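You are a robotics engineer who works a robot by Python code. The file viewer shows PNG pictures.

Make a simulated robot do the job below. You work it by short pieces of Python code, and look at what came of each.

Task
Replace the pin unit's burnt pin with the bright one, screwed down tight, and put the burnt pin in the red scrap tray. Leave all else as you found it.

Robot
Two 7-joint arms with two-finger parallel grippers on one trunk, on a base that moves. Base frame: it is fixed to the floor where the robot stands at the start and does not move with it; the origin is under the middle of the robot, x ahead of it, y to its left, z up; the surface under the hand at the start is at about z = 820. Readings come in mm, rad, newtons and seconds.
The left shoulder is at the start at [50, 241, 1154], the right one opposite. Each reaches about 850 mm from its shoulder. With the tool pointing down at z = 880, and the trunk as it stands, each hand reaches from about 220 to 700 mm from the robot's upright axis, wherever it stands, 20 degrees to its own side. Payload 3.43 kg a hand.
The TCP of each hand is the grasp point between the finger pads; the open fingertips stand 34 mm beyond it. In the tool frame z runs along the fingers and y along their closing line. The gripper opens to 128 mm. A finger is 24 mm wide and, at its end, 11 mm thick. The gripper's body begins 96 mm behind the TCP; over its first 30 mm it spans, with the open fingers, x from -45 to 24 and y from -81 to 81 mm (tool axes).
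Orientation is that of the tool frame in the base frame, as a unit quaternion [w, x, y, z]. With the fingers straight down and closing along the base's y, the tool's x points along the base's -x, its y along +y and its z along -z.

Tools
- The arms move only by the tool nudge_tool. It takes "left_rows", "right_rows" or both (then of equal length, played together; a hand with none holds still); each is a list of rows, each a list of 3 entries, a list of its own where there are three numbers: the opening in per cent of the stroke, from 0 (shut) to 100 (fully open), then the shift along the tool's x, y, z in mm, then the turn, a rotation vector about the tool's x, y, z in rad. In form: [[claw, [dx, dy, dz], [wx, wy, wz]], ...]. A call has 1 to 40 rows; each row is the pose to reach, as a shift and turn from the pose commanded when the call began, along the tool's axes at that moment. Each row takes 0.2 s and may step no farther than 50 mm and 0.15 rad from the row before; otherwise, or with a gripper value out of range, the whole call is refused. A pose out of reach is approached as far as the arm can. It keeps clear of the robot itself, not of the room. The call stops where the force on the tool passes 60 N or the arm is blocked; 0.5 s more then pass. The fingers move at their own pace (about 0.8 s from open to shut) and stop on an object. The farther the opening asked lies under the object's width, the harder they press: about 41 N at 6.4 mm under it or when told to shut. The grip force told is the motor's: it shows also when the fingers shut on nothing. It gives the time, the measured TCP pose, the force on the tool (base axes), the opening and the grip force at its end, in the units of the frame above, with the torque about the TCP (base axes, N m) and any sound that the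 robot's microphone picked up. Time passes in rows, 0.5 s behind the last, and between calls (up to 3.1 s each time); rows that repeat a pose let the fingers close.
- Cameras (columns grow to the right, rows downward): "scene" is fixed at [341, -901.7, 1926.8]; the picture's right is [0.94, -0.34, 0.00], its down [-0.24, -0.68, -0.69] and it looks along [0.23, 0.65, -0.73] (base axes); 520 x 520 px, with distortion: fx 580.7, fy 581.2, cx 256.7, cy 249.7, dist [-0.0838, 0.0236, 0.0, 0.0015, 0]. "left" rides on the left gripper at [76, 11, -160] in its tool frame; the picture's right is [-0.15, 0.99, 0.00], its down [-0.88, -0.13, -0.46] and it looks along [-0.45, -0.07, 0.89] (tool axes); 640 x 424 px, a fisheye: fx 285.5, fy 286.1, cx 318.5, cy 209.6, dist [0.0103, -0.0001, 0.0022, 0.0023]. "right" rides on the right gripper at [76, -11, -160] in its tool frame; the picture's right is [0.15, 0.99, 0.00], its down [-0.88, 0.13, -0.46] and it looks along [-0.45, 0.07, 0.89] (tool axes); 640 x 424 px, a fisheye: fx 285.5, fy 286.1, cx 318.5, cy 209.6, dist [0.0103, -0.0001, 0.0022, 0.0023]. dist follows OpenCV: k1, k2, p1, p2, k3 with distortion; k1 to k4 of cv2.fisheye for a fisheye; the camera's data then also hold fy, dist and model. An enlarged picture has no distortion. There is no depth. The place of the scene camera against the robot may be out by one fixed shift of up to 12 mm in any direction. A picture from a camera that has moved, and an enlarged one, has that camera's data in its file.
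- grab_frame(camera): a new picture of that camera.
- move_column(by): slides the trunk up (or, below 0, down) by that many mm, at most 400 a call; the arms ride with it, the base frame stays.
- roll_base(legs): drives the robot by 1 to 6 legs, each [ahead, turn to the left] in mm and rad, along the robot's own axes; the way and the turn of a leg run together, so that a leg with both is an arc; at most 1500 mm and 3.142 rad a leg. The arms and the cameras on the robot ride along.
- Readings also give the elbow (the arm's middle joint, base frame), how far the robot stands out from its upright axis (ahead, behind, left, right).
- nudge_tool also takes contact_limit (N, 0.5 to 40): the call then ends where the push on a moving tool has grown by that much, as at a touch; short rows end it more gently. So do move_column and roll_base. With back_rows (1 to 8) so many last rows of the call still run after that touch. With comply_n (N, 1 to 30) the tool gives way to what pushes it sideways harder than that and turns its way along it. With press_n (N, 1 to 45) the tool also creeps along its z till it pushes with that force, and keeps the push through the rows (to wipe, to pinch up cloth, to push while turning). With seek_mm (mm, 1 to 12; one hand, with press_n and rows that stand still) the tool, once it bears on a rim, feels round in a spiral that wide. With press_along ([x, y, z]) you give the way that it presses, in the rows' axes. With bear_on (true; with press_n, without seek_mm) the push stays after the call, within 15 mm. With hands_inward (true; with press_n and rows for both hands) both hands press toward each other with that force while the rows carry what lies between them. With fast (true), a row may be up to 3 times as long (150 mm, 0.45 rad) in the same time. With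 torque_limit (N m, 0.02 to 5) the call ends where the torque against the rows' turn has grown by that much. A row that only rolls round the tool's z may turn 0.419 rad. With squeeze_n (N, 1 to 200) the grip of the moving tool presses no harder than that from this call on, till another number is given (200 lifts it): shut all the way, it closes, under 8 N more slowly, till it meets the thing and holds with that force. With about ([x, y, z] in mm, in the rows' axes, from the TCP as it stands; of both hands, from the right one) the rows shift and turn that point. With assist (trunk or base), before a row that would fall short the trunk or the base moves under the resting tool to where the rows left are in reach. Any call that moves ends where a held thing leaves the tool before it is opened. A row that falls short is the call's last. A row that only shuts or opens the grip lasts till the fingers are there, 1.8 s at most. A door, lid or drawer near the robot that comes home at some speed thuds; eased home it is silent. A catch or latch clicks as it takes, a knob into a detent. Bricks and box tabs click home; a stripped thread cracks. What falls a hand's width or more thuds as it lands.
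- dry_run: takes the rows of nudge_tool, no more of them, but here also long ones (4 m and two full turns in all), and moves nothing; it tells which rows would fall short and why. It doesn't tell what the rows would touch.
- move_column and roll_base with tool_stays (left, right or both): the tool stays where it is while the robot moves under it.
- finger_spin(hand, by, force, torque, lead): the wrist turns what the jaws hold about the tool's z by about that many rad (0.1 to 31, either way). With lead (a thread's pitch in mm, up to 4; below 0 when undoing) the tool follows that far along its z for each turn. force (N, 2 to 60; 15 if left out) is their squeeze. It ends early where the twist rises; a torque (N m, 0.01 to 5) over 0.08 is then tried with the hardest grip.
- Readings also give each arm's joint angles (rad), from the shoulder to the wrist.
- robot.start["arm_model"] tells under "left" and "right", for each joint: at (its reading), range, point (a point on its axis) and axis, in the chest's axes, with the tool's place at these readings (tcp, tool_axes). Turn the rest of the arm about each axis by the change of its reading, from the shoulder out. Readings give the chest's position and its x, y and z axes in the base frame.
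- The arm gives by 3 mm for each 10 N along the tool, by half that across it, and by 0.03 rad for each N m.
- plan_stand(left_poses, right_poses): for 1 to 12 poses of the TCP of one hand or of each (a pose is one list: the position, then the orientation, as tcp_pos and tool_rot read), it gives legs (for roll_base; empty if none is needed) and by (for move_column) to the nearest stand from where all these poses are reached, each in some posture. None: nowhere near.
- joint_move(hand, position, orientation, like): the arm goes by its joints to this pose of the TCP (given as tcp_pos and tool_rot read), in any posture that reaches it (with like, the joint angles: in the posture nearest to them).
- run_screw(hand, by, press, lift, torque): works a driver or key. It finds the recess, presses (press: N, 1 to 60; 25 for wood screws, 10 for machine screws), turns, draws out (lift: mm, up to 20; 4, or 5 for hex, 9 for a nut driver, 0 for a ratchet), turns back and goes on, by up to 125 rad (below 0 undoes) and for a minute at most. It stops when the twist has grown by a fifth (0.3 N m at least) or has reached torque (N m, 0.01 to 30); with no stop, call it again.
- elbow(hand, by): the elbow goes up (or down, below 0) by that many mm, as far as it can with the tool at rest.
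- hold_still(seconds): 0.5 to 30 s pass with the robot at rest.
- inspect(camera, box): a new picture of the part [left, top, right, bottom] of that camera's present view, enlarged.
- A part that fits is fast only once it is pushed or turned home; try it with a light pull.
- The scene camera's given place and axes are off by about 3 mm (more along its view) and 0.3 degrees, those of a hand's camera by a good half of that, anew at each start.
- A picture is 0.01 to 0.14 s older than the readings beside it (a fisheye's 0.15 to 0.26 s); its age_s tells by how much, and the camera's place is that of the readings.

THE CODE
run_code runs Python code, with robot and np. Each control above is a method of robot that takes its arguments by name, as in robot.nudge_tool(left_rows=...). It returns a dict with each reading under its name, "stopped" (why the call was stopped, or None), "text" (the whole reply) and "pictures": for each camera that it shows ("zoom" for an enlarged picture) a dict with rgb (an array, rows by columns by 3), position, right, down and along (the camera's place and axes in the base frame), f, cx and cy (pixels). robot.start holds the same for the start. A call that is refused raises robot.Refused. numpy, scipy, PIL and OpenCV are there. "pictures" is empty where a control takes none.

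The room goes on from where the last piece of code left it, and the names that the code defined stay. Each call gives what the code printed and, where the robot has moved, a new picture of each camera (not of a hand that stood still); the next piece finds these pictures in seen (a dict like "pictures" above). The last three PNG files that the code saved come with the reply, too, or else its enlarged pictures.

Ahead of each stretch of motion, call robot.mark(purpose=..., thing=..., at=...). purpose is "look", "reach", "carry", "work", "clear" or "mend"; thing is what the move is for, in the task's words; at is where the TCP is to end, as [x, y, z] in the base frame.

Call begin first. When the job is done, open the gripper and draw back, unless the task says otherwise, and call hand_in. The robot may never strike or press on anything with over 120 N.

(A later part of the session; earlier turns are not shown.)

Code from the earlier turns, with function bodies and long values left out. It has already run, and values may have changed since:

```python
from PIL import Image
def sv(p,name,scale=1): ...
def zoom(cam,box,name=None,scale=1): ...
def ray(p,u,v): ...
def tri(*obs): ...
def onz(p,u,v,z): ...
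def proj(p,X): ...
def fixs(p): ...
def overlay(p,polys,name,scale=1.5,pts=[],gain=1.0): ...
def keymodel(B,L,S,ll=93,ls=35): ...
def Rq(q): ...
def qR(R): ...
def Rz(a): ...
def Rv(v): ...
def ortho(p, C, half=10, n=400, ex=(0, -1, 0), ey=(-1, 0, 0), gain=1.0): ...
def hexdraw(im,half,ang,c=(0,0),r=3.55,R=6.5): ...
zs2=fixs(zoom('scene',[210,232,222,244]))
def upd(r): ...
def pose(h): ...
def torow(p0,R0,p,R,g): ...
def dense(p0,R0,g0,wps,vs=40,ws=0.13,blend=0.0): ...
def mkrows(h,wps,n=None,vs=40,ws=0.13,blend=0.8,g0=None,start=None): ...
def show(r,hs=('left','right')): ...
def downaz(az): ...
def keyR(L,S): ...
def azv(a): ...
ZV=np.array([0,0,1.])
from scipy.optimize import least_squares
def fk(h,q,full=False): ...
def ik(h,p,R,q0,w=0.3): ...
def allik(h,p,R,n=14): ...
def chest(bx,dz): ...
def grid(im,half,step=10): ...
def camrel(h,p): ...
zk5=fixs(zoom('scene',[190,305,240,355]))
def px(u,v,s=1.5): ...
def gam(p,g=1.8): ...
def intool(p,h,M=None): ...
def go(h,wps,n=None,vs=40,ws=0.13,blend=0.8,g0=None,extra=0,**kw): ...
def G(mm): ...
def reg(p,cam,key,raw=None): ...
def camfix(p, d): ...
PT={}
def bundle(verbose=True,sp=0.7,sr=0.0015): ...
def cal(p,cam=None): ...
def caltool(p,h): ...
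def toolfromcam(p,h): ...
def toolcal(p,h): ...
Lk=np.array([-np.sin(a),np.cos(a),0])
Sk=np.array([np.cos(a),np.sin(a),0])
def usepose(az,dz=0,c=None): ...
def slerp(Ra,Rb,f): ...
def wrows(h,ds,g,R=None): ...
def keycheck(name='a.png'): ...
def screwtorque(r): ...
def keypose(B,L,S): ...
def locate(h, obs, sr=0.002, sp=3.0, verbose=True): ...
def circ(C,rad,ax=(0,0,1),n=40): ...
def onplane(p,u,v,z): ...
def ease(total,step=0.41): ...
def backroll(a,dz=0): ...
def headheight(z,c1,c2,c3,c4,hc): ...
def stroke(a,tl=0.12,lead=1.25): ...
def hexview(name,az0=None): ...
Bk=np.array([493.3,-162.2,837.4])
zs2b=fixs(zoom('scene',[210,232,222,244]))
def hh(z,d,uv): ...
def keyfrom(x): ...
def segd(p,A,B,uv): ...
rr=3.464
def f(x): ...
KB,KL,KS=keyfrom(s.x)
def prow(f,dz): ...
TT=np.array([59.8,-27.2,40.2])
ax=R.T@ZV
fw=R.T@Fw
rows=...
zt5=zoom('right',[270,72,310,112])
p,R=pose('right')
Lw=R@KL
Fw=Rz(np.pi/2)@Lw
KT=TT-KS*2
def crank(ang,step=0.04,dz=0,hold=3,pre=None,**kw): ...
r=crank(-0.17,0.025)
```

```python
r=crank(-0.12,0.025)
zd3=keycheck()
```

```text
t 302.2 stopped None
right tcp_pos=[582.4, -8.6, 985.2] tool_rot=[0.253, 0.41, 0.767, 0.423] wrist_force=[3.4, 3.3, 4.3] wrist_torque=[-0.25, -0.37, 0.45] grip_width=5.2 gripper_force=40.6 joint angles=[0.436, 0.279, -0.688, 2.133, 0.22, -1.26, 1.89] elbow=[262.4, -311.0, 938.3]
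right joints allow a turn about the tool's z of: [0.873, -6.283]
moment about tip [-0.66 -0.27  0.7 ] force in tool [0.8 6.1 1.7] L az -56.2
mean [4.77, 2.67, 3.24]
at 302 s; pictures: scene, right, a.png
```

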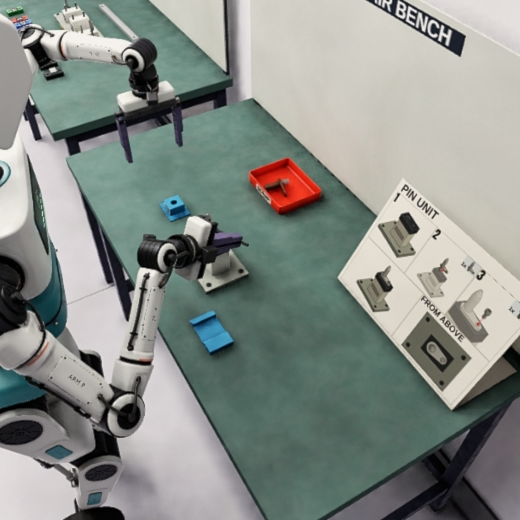

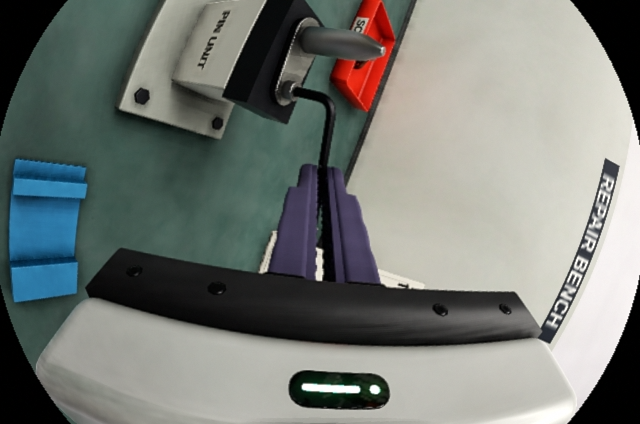

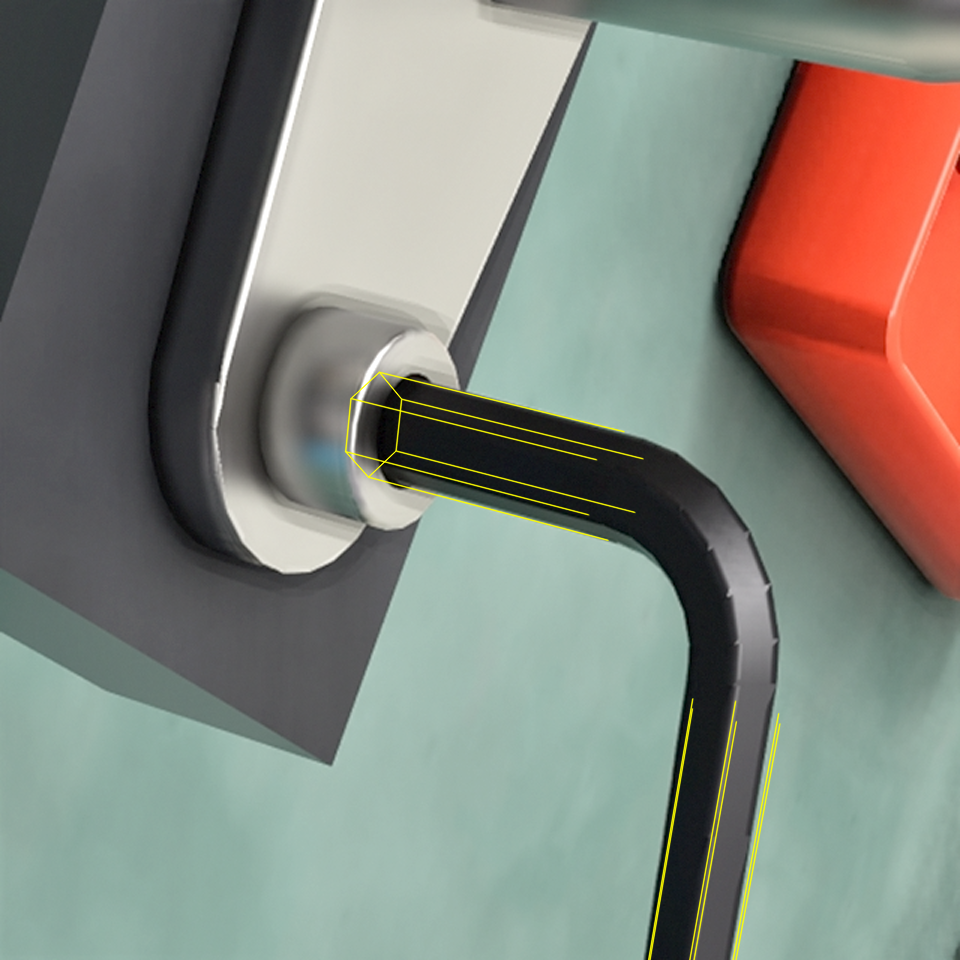

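```python
p,R=pose('right');ax=R.T@ZV
robot.mark(purpose='clear',thing='hex key',at=(p+[0,0,16]).round().tolist())
rows=[[0,[float(x) for x in ax*z],[float(x) for x in ax*a]] for z,a in [(0.3,0.04),(0.8,0.09),(1.5,0.12),(3,0.125),(6,0.125),(10,0.125),(14,0.125),(16,0.125),(16,0.125)]]
r=robot.nudge_tool(right_rows=rows,about=[float(x) for x in KT]);show(r,('right',));screwtorque(r)
zkk2=zoom('right',[280,75,345,140]);overlay(caltool(zkk2,'right'),keymodel(KB,KL,KS,91.5,32.5),'a.png',gain=2.5)
zc=zoom('right',[258,68,298,108]);im=ortho(cal(zc,'right'),PT['screw'],10,640)
Image.fromarray(im).save('b.png')
zsk3=fixs(zoom('scene',[205,212,260,267]));p,R=pose('right')
overlay(cal(zsk3,'scene'),keymodel(p+R@KB,R@KL,R@KS,91.5,32.5),'c.png',scale=1.8,gain=1.8)
```

```text
t 304.1 stopped None
right tcp_pos=[589.1, -8.1, 998.6] tool_rot=[0.223, 0.369, 0.789, 0.437] wrist_force=[-0.7, 0.1, 0.5] wrist_torque=[-0.01, 0.01, -0.01] grip_width=5.1 gripper_force=41.6 joint angles=[0.504, 0.321, -0.644, 2.101, 0.428, -1.237, 1.789] elbow=[278.1, -329.8, 949.9]
right joints allow a turn about the tool's z of: [1.222, -6.283]
moment about tip [-0.04 -0.03 -0.05] force in tool [ 0.5  0.2 -0.7] L az -49.7
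at 304 s; pictures: scene, right, a.png, b.png, c.png
```

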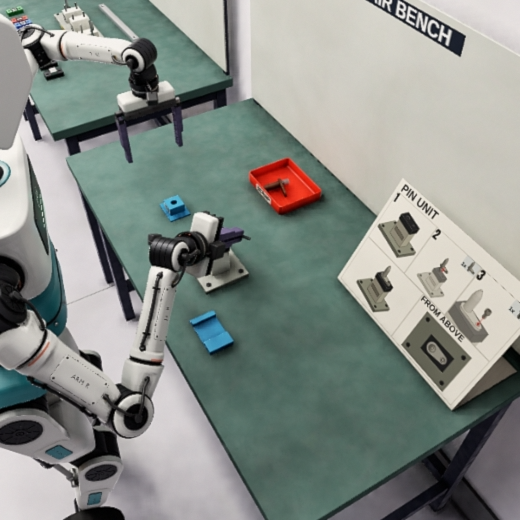

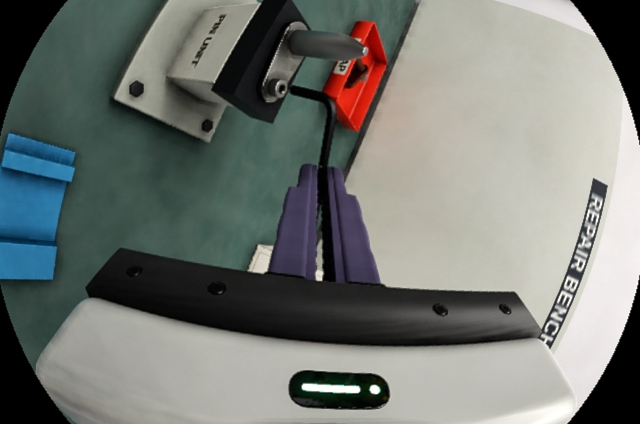

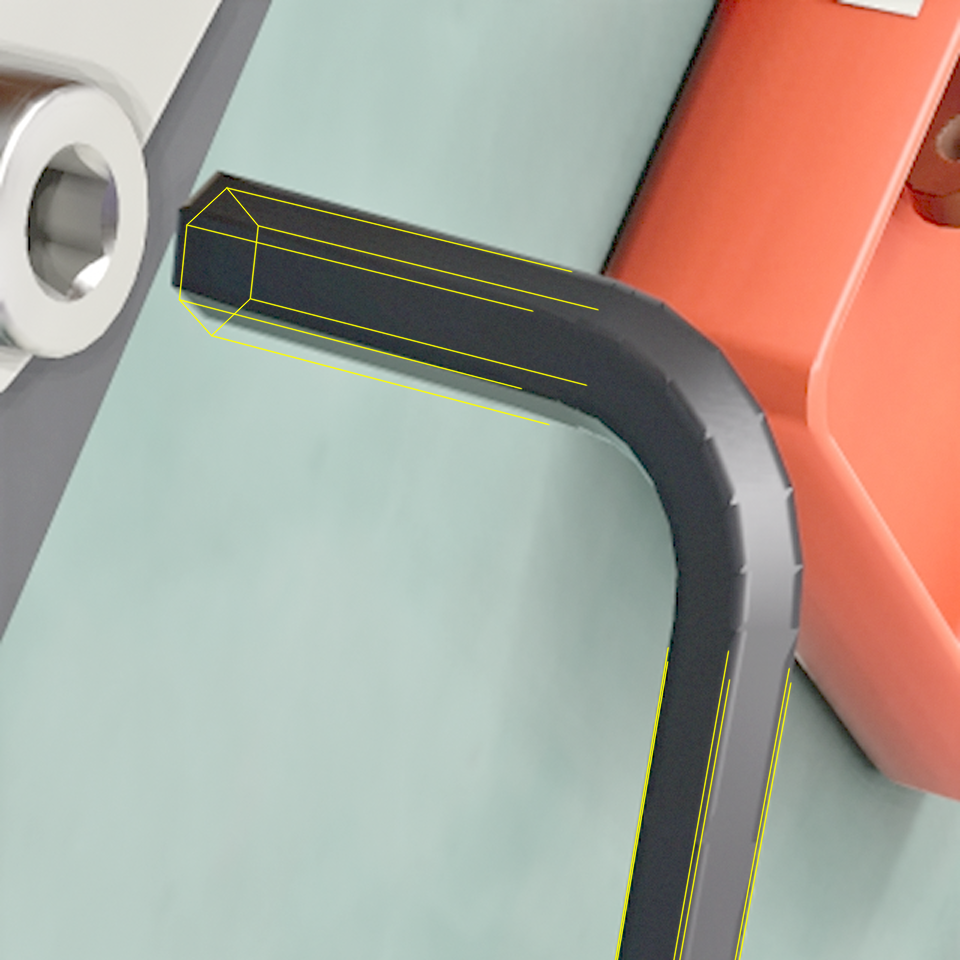

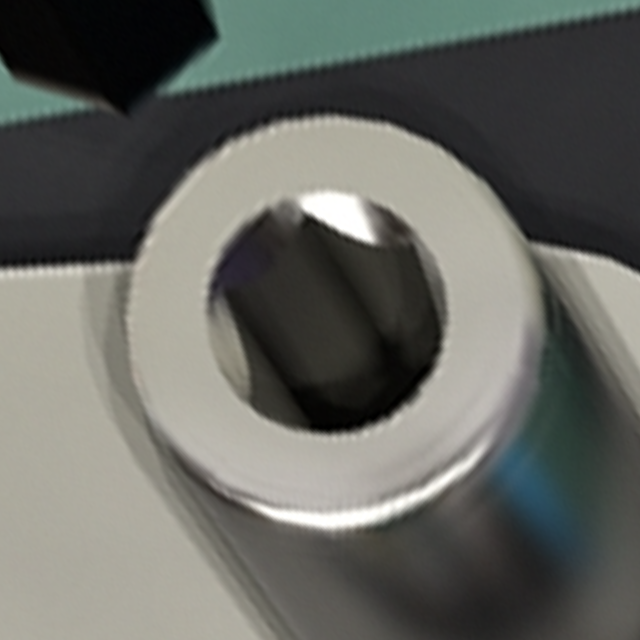

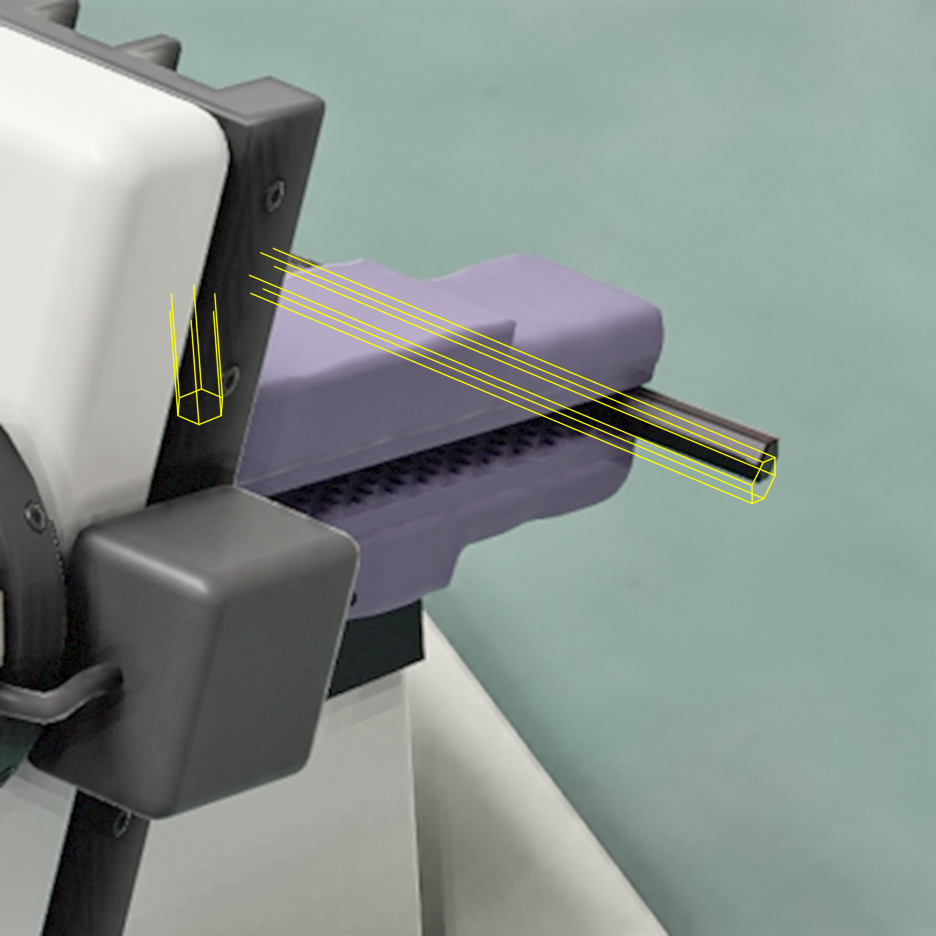

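```python
P,R=pose('right');P=(P+toolfromcam(zkk2,'right')[0])/2
ck=caltool(zkk2,'right');cs=cal(zsk3,'scene')
def f(x):
    B,L,S=keyfrom(x);N=np.cross(S,L);T=B+S*32.5;r=[]
    r+=list((proj(ck,T-L*rr)-px(220,171))/1.0)+list((proj(ck,T-L*rr/2+N*3)-px(180,210))/1.5)+list((proj(ck,T+L*rr/2+N*3)-px(172,285))/1.5)
    r.append(segd(ck,T-L*rr,B-L*rr,px(600,275))/1.0)
    for uv in [(664,680),(618,955)]: r.append(min([segd(ck,B+v,B+v+L*50,px(*uv)) for v in [S*rr,S*rr/2+N*3]],key=abs)/1.5)
    for uv in [(787,680),(738,955)]: r.append(min([segd(ck,B+v,B+v+L*50,px(*uv)) for v in [-S*rr,-S*rr/2-N*3]],key=abs)/1.5)
    r+=list((proj(cs,P+R@(B+L*91.5))-px(767,461,1.8))/5)
    r+=[x[1]/0.3,x[0]/0.7,(x[2]+0.6)/0.8,x[3]/0.03]
    return np.array(r)
s=least_squares(f,np.array([0,0,0,0.0,0.08,0.]),x_scale=[1,1,1,.02,.02,.02]);print(s.x.round(3),s.fun.round(1))
KB,KL,KS=keyfrom(s.x);print(KB,KL,KS)
Pk,Rk=keypose(Bk,Lk,Sk);print(Pk,[(Pk+Rk@[x,y,34]).round(1) for x in (-12,12) for y in (13.5,16)])
p0,R0=pose('right')
wps=[(p0+[-10,-25,22],slerp(R0,Rk,0.08),0),(Pk+[45,25,125],slerp(R0,Rk,0.7),0),(Pk+[5,0,45],Rk,0),(Pk+[0,0,8],Rk,0)]
rows=mkrows('right',wps,vs=25,ws=0.135,blend=1.0);d_=robot.dry_run(right_rows=rows)['text'];print(len(rows),d_)
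for g,dd,w in rows[::2]:
    Pq=p0+R0@dd;Rr=R0@Rv(w);print((Pq+Rr@(KB+KS*32.5)).round(),end=' ')
if d_.startswith('every'):
    robot.mark(purpose='carry',thing='hex key',at=Pk.round().tolist())
    r=robot.nudge_tool(right_rows=rows+[rows[-1]]*2);show(r,('right',))
    zk13=zoom('right',[270,60,380,220]);overlay(caltool(zk13,'right'),keymodel(KB,KL,KS,91.5,32.5),'a.png',gain=1.5)
    zs4=fixs(zoom('scene',[210,232,222,244]))
    Image.fromarray(np.hstack([ortho(cal(zs2),PT['screw']),ortho(cal(zs2b,'scene'),PT['screw']),ortho(cal(zs4,'scene'),PT['screw'])])).save('b.png')
```

```text
[ 0.499 -0.152 -0.035 -0.026  0.088  0.011] [ 0.  -0.4 -0.3  0.3  0.2  0.6  0.2 -0.3 -0.4  0.1  0.9 -0.   1.4 -0.5
  0.7  0.7 -0.9]
[58.76498744  0.57863626 21.78419306] [-0.99602654 -0.00993201  0.08850132] [ 0.05471151 -0.85235848  0.52008814]
[ 465.70132072 -110.81542876  860.33792442] [array([467.4, -95.1, 825.2]), array([465.3, -95.6, 823.9]), array([ 474.6, -117.9,  823.6]), array([ 472.5, -118.5,  822.2])]
25 every row is in reach
[565.  46. 955.] [552.  17. 960.] [540. -10. 951.] [531. -35. 939.] [526. -59. 930.] [525. -83. 925.] [ 525. -104.  923.] [ 528. -123.  923.] [ 530. -137.  916.] [ 531. -147.  903.] [ 531. -153.  889.] [ 527. -154.  862.] [ 525. -154.  845.] t 309.6 stopped None
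right tcp_pos=[465.5, -110.9, 871.0] tool_rot=[-0.237, 0.77, -0.577, 0.134] wrist_force=[-0.3, 0.3, -0.1] wrist_torque=[0.0, -0.01, -0.01] grip_width=5.1 gripper_force=40.9 joint angles=[0.855, 0.826, -1.361, 2.323, 0.531, -1.353, -0.396] elbow=[291.4, -456.5, 1059.8]
right joints allow a turn about the tool's z of: [4.189, -3.491]
at 310 s; pictures: scene, right, a.png, b.png
```

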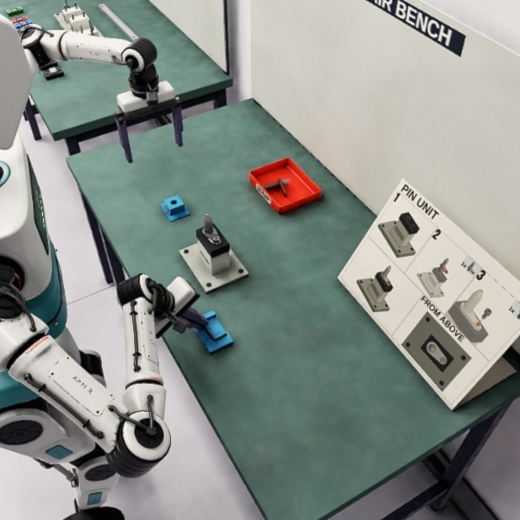

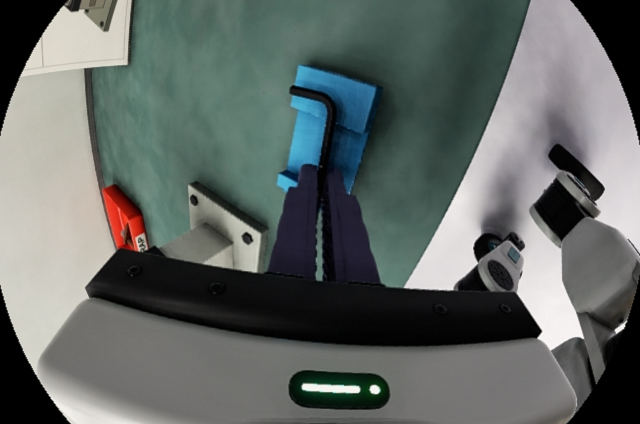

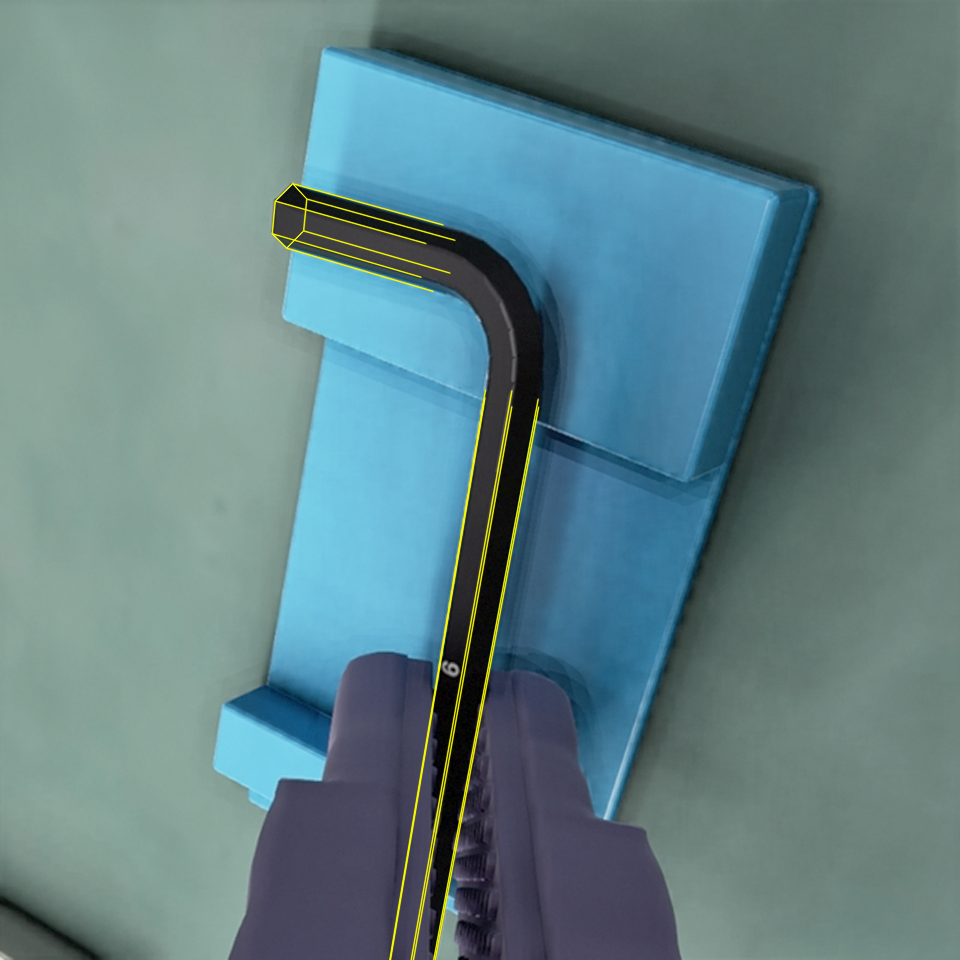

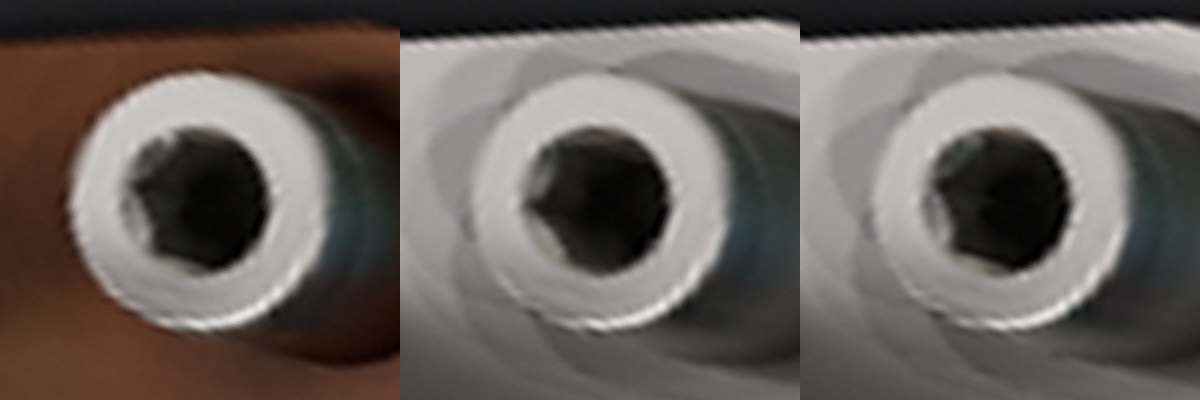

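```python
P,R,_=locate('right',[(zk13,*px(324,47),PT['A']),(zk13,*px(779,196),PT['B']),(zk13,*px(686,481),PT['C']),(zk13,*px(282,319),PT['D'])])
dB=Bk-(P+R@KB);print(dB)
ds=[[dB[0]*min(1,2*f),dB[1]*min(1,2*f),(dB[2]-0.3)*f] for f in [0.25,0.5,0.7,0.85,0.94,1.0]]
r=robot.nudge_tool(right_rows=wrows('right',ds,0),contact_limit=3);show(r,('right',))
zk14=zoom('right',[270,60,380,220]);Image.fromarray(gam(zk14,1.5)).save('a.png')
zk15=fixs(zoom('scene',[190,305,240,355]));Image.fromarray(gam(zk15,1.5)).save('b.png')
```

```text
located [ 466.42 -110.09  870.31] read [ 465.5 -110.9  871. ] res [ 0.3  0.1 -0.3 -0.1 -0.1  0.8  0.2 -0.9] d [-3.1400e-01 -3.1470e-01  1.2655e+00  3.0000e-04 -1.0000e-04  7.0000e-04]
[-0.56994254 -0.64326123 -9.97527973]
t 311.5 stopped stopped in row 6 (right hand): the force on the tool changed by as much as was asked; the commanded pose now lies on the row's line, as far along as the tool got
right tcp_pos=[464.1, -111.0, 860.9] tool_rot=[-0.238, 0.77, -0.576, 0.135] wrist_force=[-0.4, -0.8, 0.3] wrist_torque=[0.06, 0.03, -0.01] grip_width=5.1 gripper_force=41.0 joint angles=[0.85, 0.827, -1.393, 2.313, 0.492, -1.328, -0.382] elbow=[291.0, -456.0, 1059.3]
right joints allow a turn about the tool's z of: [4.189, -3.491] | stopped in row 6 (right hand): the force on the tool changed by as much as was asked; the commanded pose now lies on the row's line, as far along as the tool got
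at 312 s; pictures: scene, right, a.png, b.png
```

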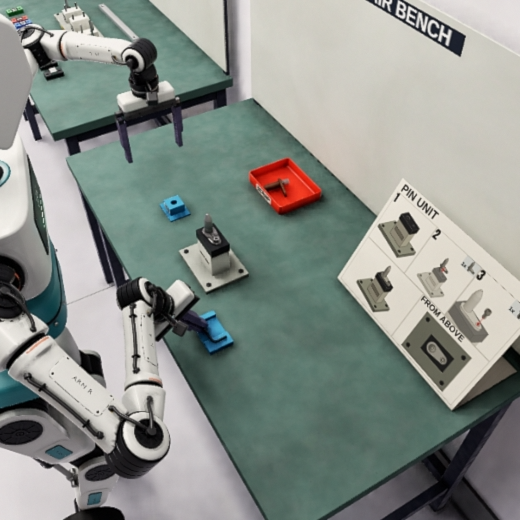

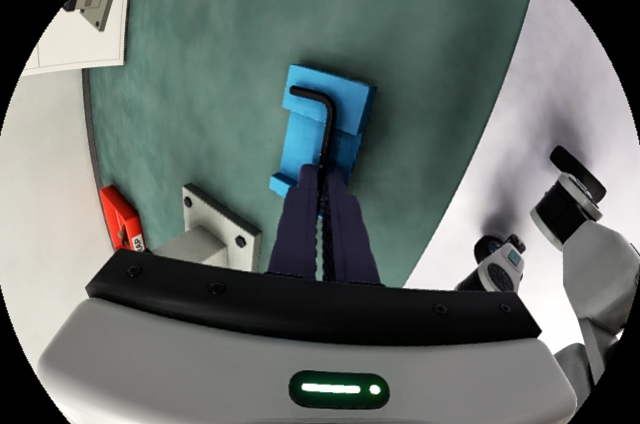

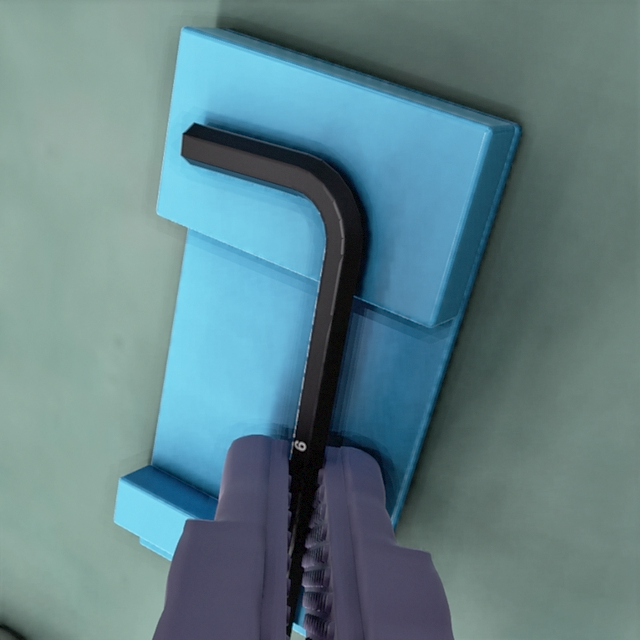

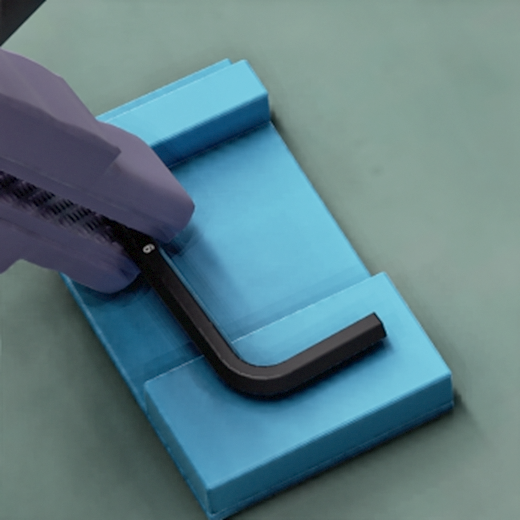

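```python
p0,R0=pose('right');PE=np.array([470,-210,1010.]);RE=downaz(-90)
robot.mark(purpose='clear',thing='hex key',at=PE.tolist())
up=R0.T@ZV
first=[[G(10),[0,0,0],[0,0,0]],[G(10),[float(x) for x in up*0.8],[0,0,0]],[G(10),[float(x) for x in up*1.0],[0,0,0]],[G(10),[float(x) for x in up*1.0+[0,0,-4]],[0,0,0]]]
ps=p0+ZV*1.0-R0[:,2]*4
wps=[(p0+ZV*1-R0[:,2]*22,R0,G(10)),(p0+[-2,-15,70],slerp(R0,RE,0.35),G(40)),(PE,RE,100)]
more=mkrows('right',wps,vs=28,blend=0.5,start=(ps,R0));off=R0.T@(ps-p0)
rows=first+[[g,[float(x) for x in np.array(dd)+off],w] for g,dd,w in more]+[]
rows+=[rows[-1]]
d_=robot.dry_run(right_rows=rows)['text'];print(len(rows),d_,[(round(x[0]),np.round(x[1]).tolist()) for x in rows])
if d_.startswith('every'):
    r=robot.nudge_tool(right_rows=rows);show(r)
    za_=fixs(zoom('scene',[150,175,260,295],'a.png',1.6))
    zb_=fixs(zoom('scene',[240,145,330,235],'b.png'))
    zc_=fixs(zoom('scene',[190,305,240,355]));Image.fromarray(np.hstack([gam(zk5,1.3),gam(zc_,1.3)])).save('c.png')
```

```text
15 every row is in reach [(8, [0, 0, 0]), (8, [-0.0, -0.0, -1.0]), (8, [-0.0, -1.0, -1.0]), (8, [-0.0, -1.0, -5.0]), (8, [0.0, -1.0, -10.0]), (9, [1.0, -4.0, -23.0]), (19, [4.0, -16.0, -43.0]), (30, [11.0, -29.0, -62.0]), (45, [24.0, -37.0, -80.0]), (60, [41.0, -44.0, -97.0]), (74, [57.0, -50.0, -114.0]), (88, [73.0, -56.0, -131.0]), (97, [83.0, -59.0, -141.0]), (100, [86.0, -61.0, -145.0]), (100, [86.0, -61.0, -145.0])]
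t 315.1 stopped None
left tcp_pos=[487.2, 319.8, 1060.6] tool_rot=[0.0, 0.766, -0.642, -0.001] wrist_force=[-0.8, 0.6, -0.1] wrist_torque=[-0.03, 0.0, -0.01] grip_width=125.5 gripper_force=0.0 joint angles=[2.044, 1.115, -1.845, 1.895, -1.328, 1.655, -0.634] elbow=[259.0, 507.7, 1266.6]
right tcp_pos=[470.9, -211.4, 1011.3] tool_rot=[-0.002, 0.709, -0.705, 0.0] wrist_force=[0.4, 0.3, -0.3] wrist_torque=[-0.03, -0.02, 0.0] grip_width=127.6 gripper_force=0.0 joint angles=[1.41, 0.881, -1.227, 2.037, 1.576, -1.808, -0.438] elbow=[328.1, -467.2, 1174.3]
right joints allow a turn about the tool's z of: [3.316, -2.443]
at 315 s; pictures: scene, right, a.png, b.png, c.png
```

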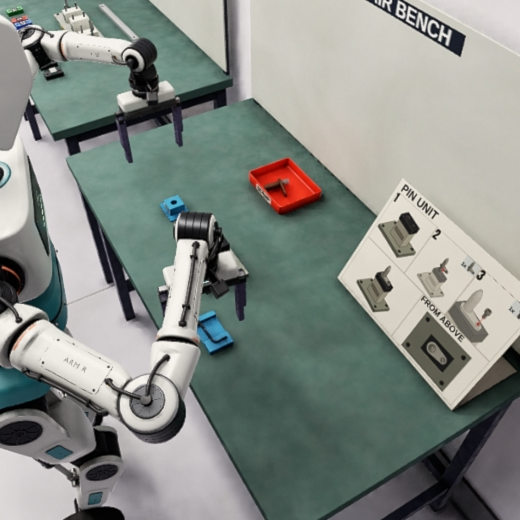

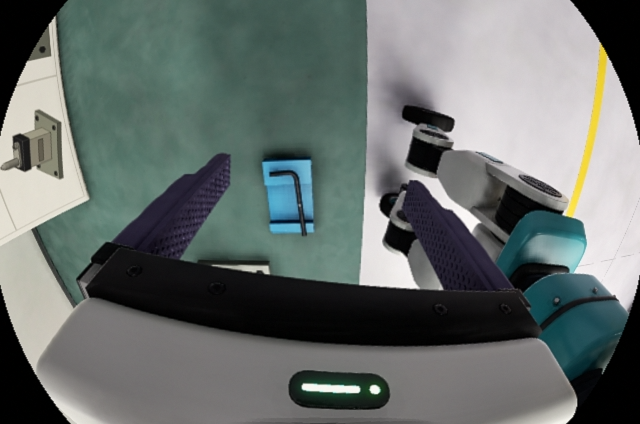

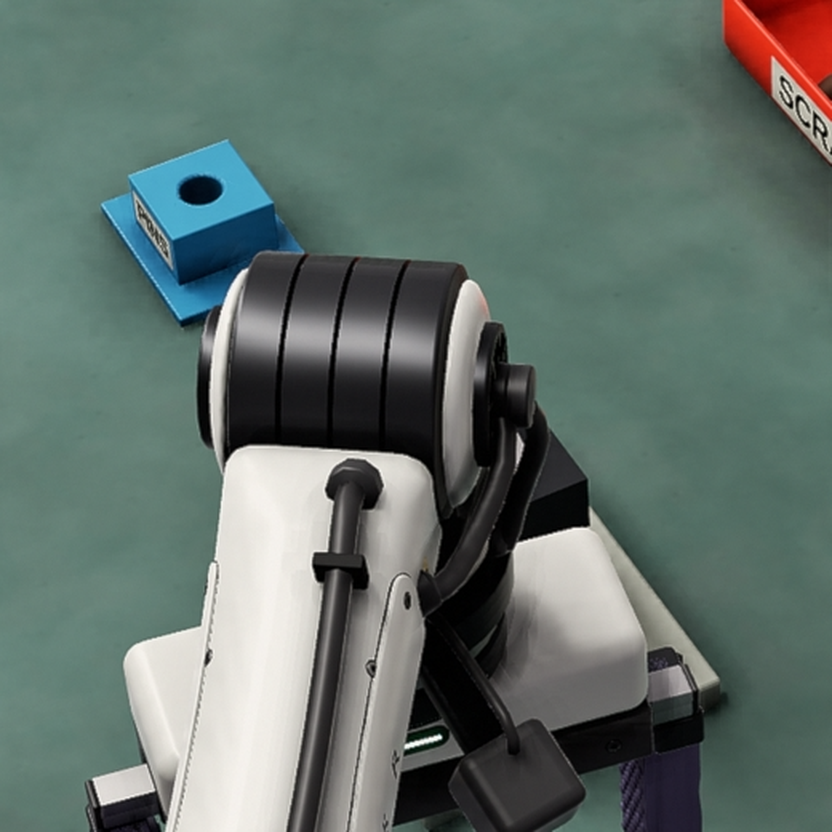

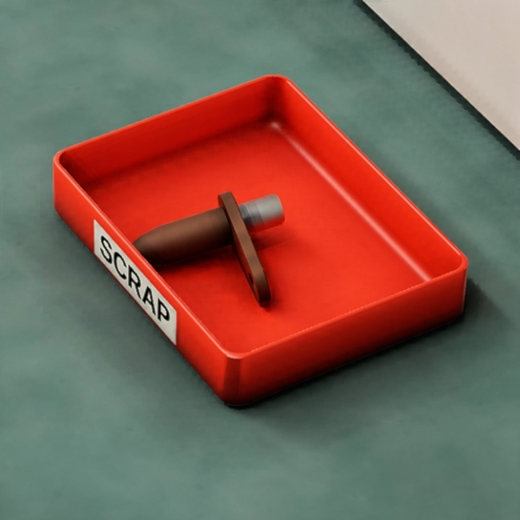

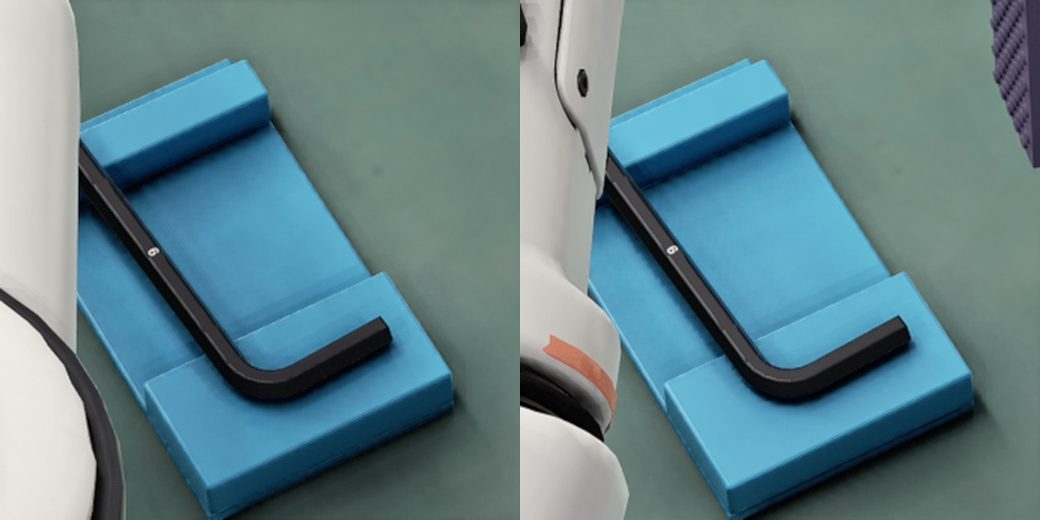

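Request:
hand_in()

```text
Handed in.
```

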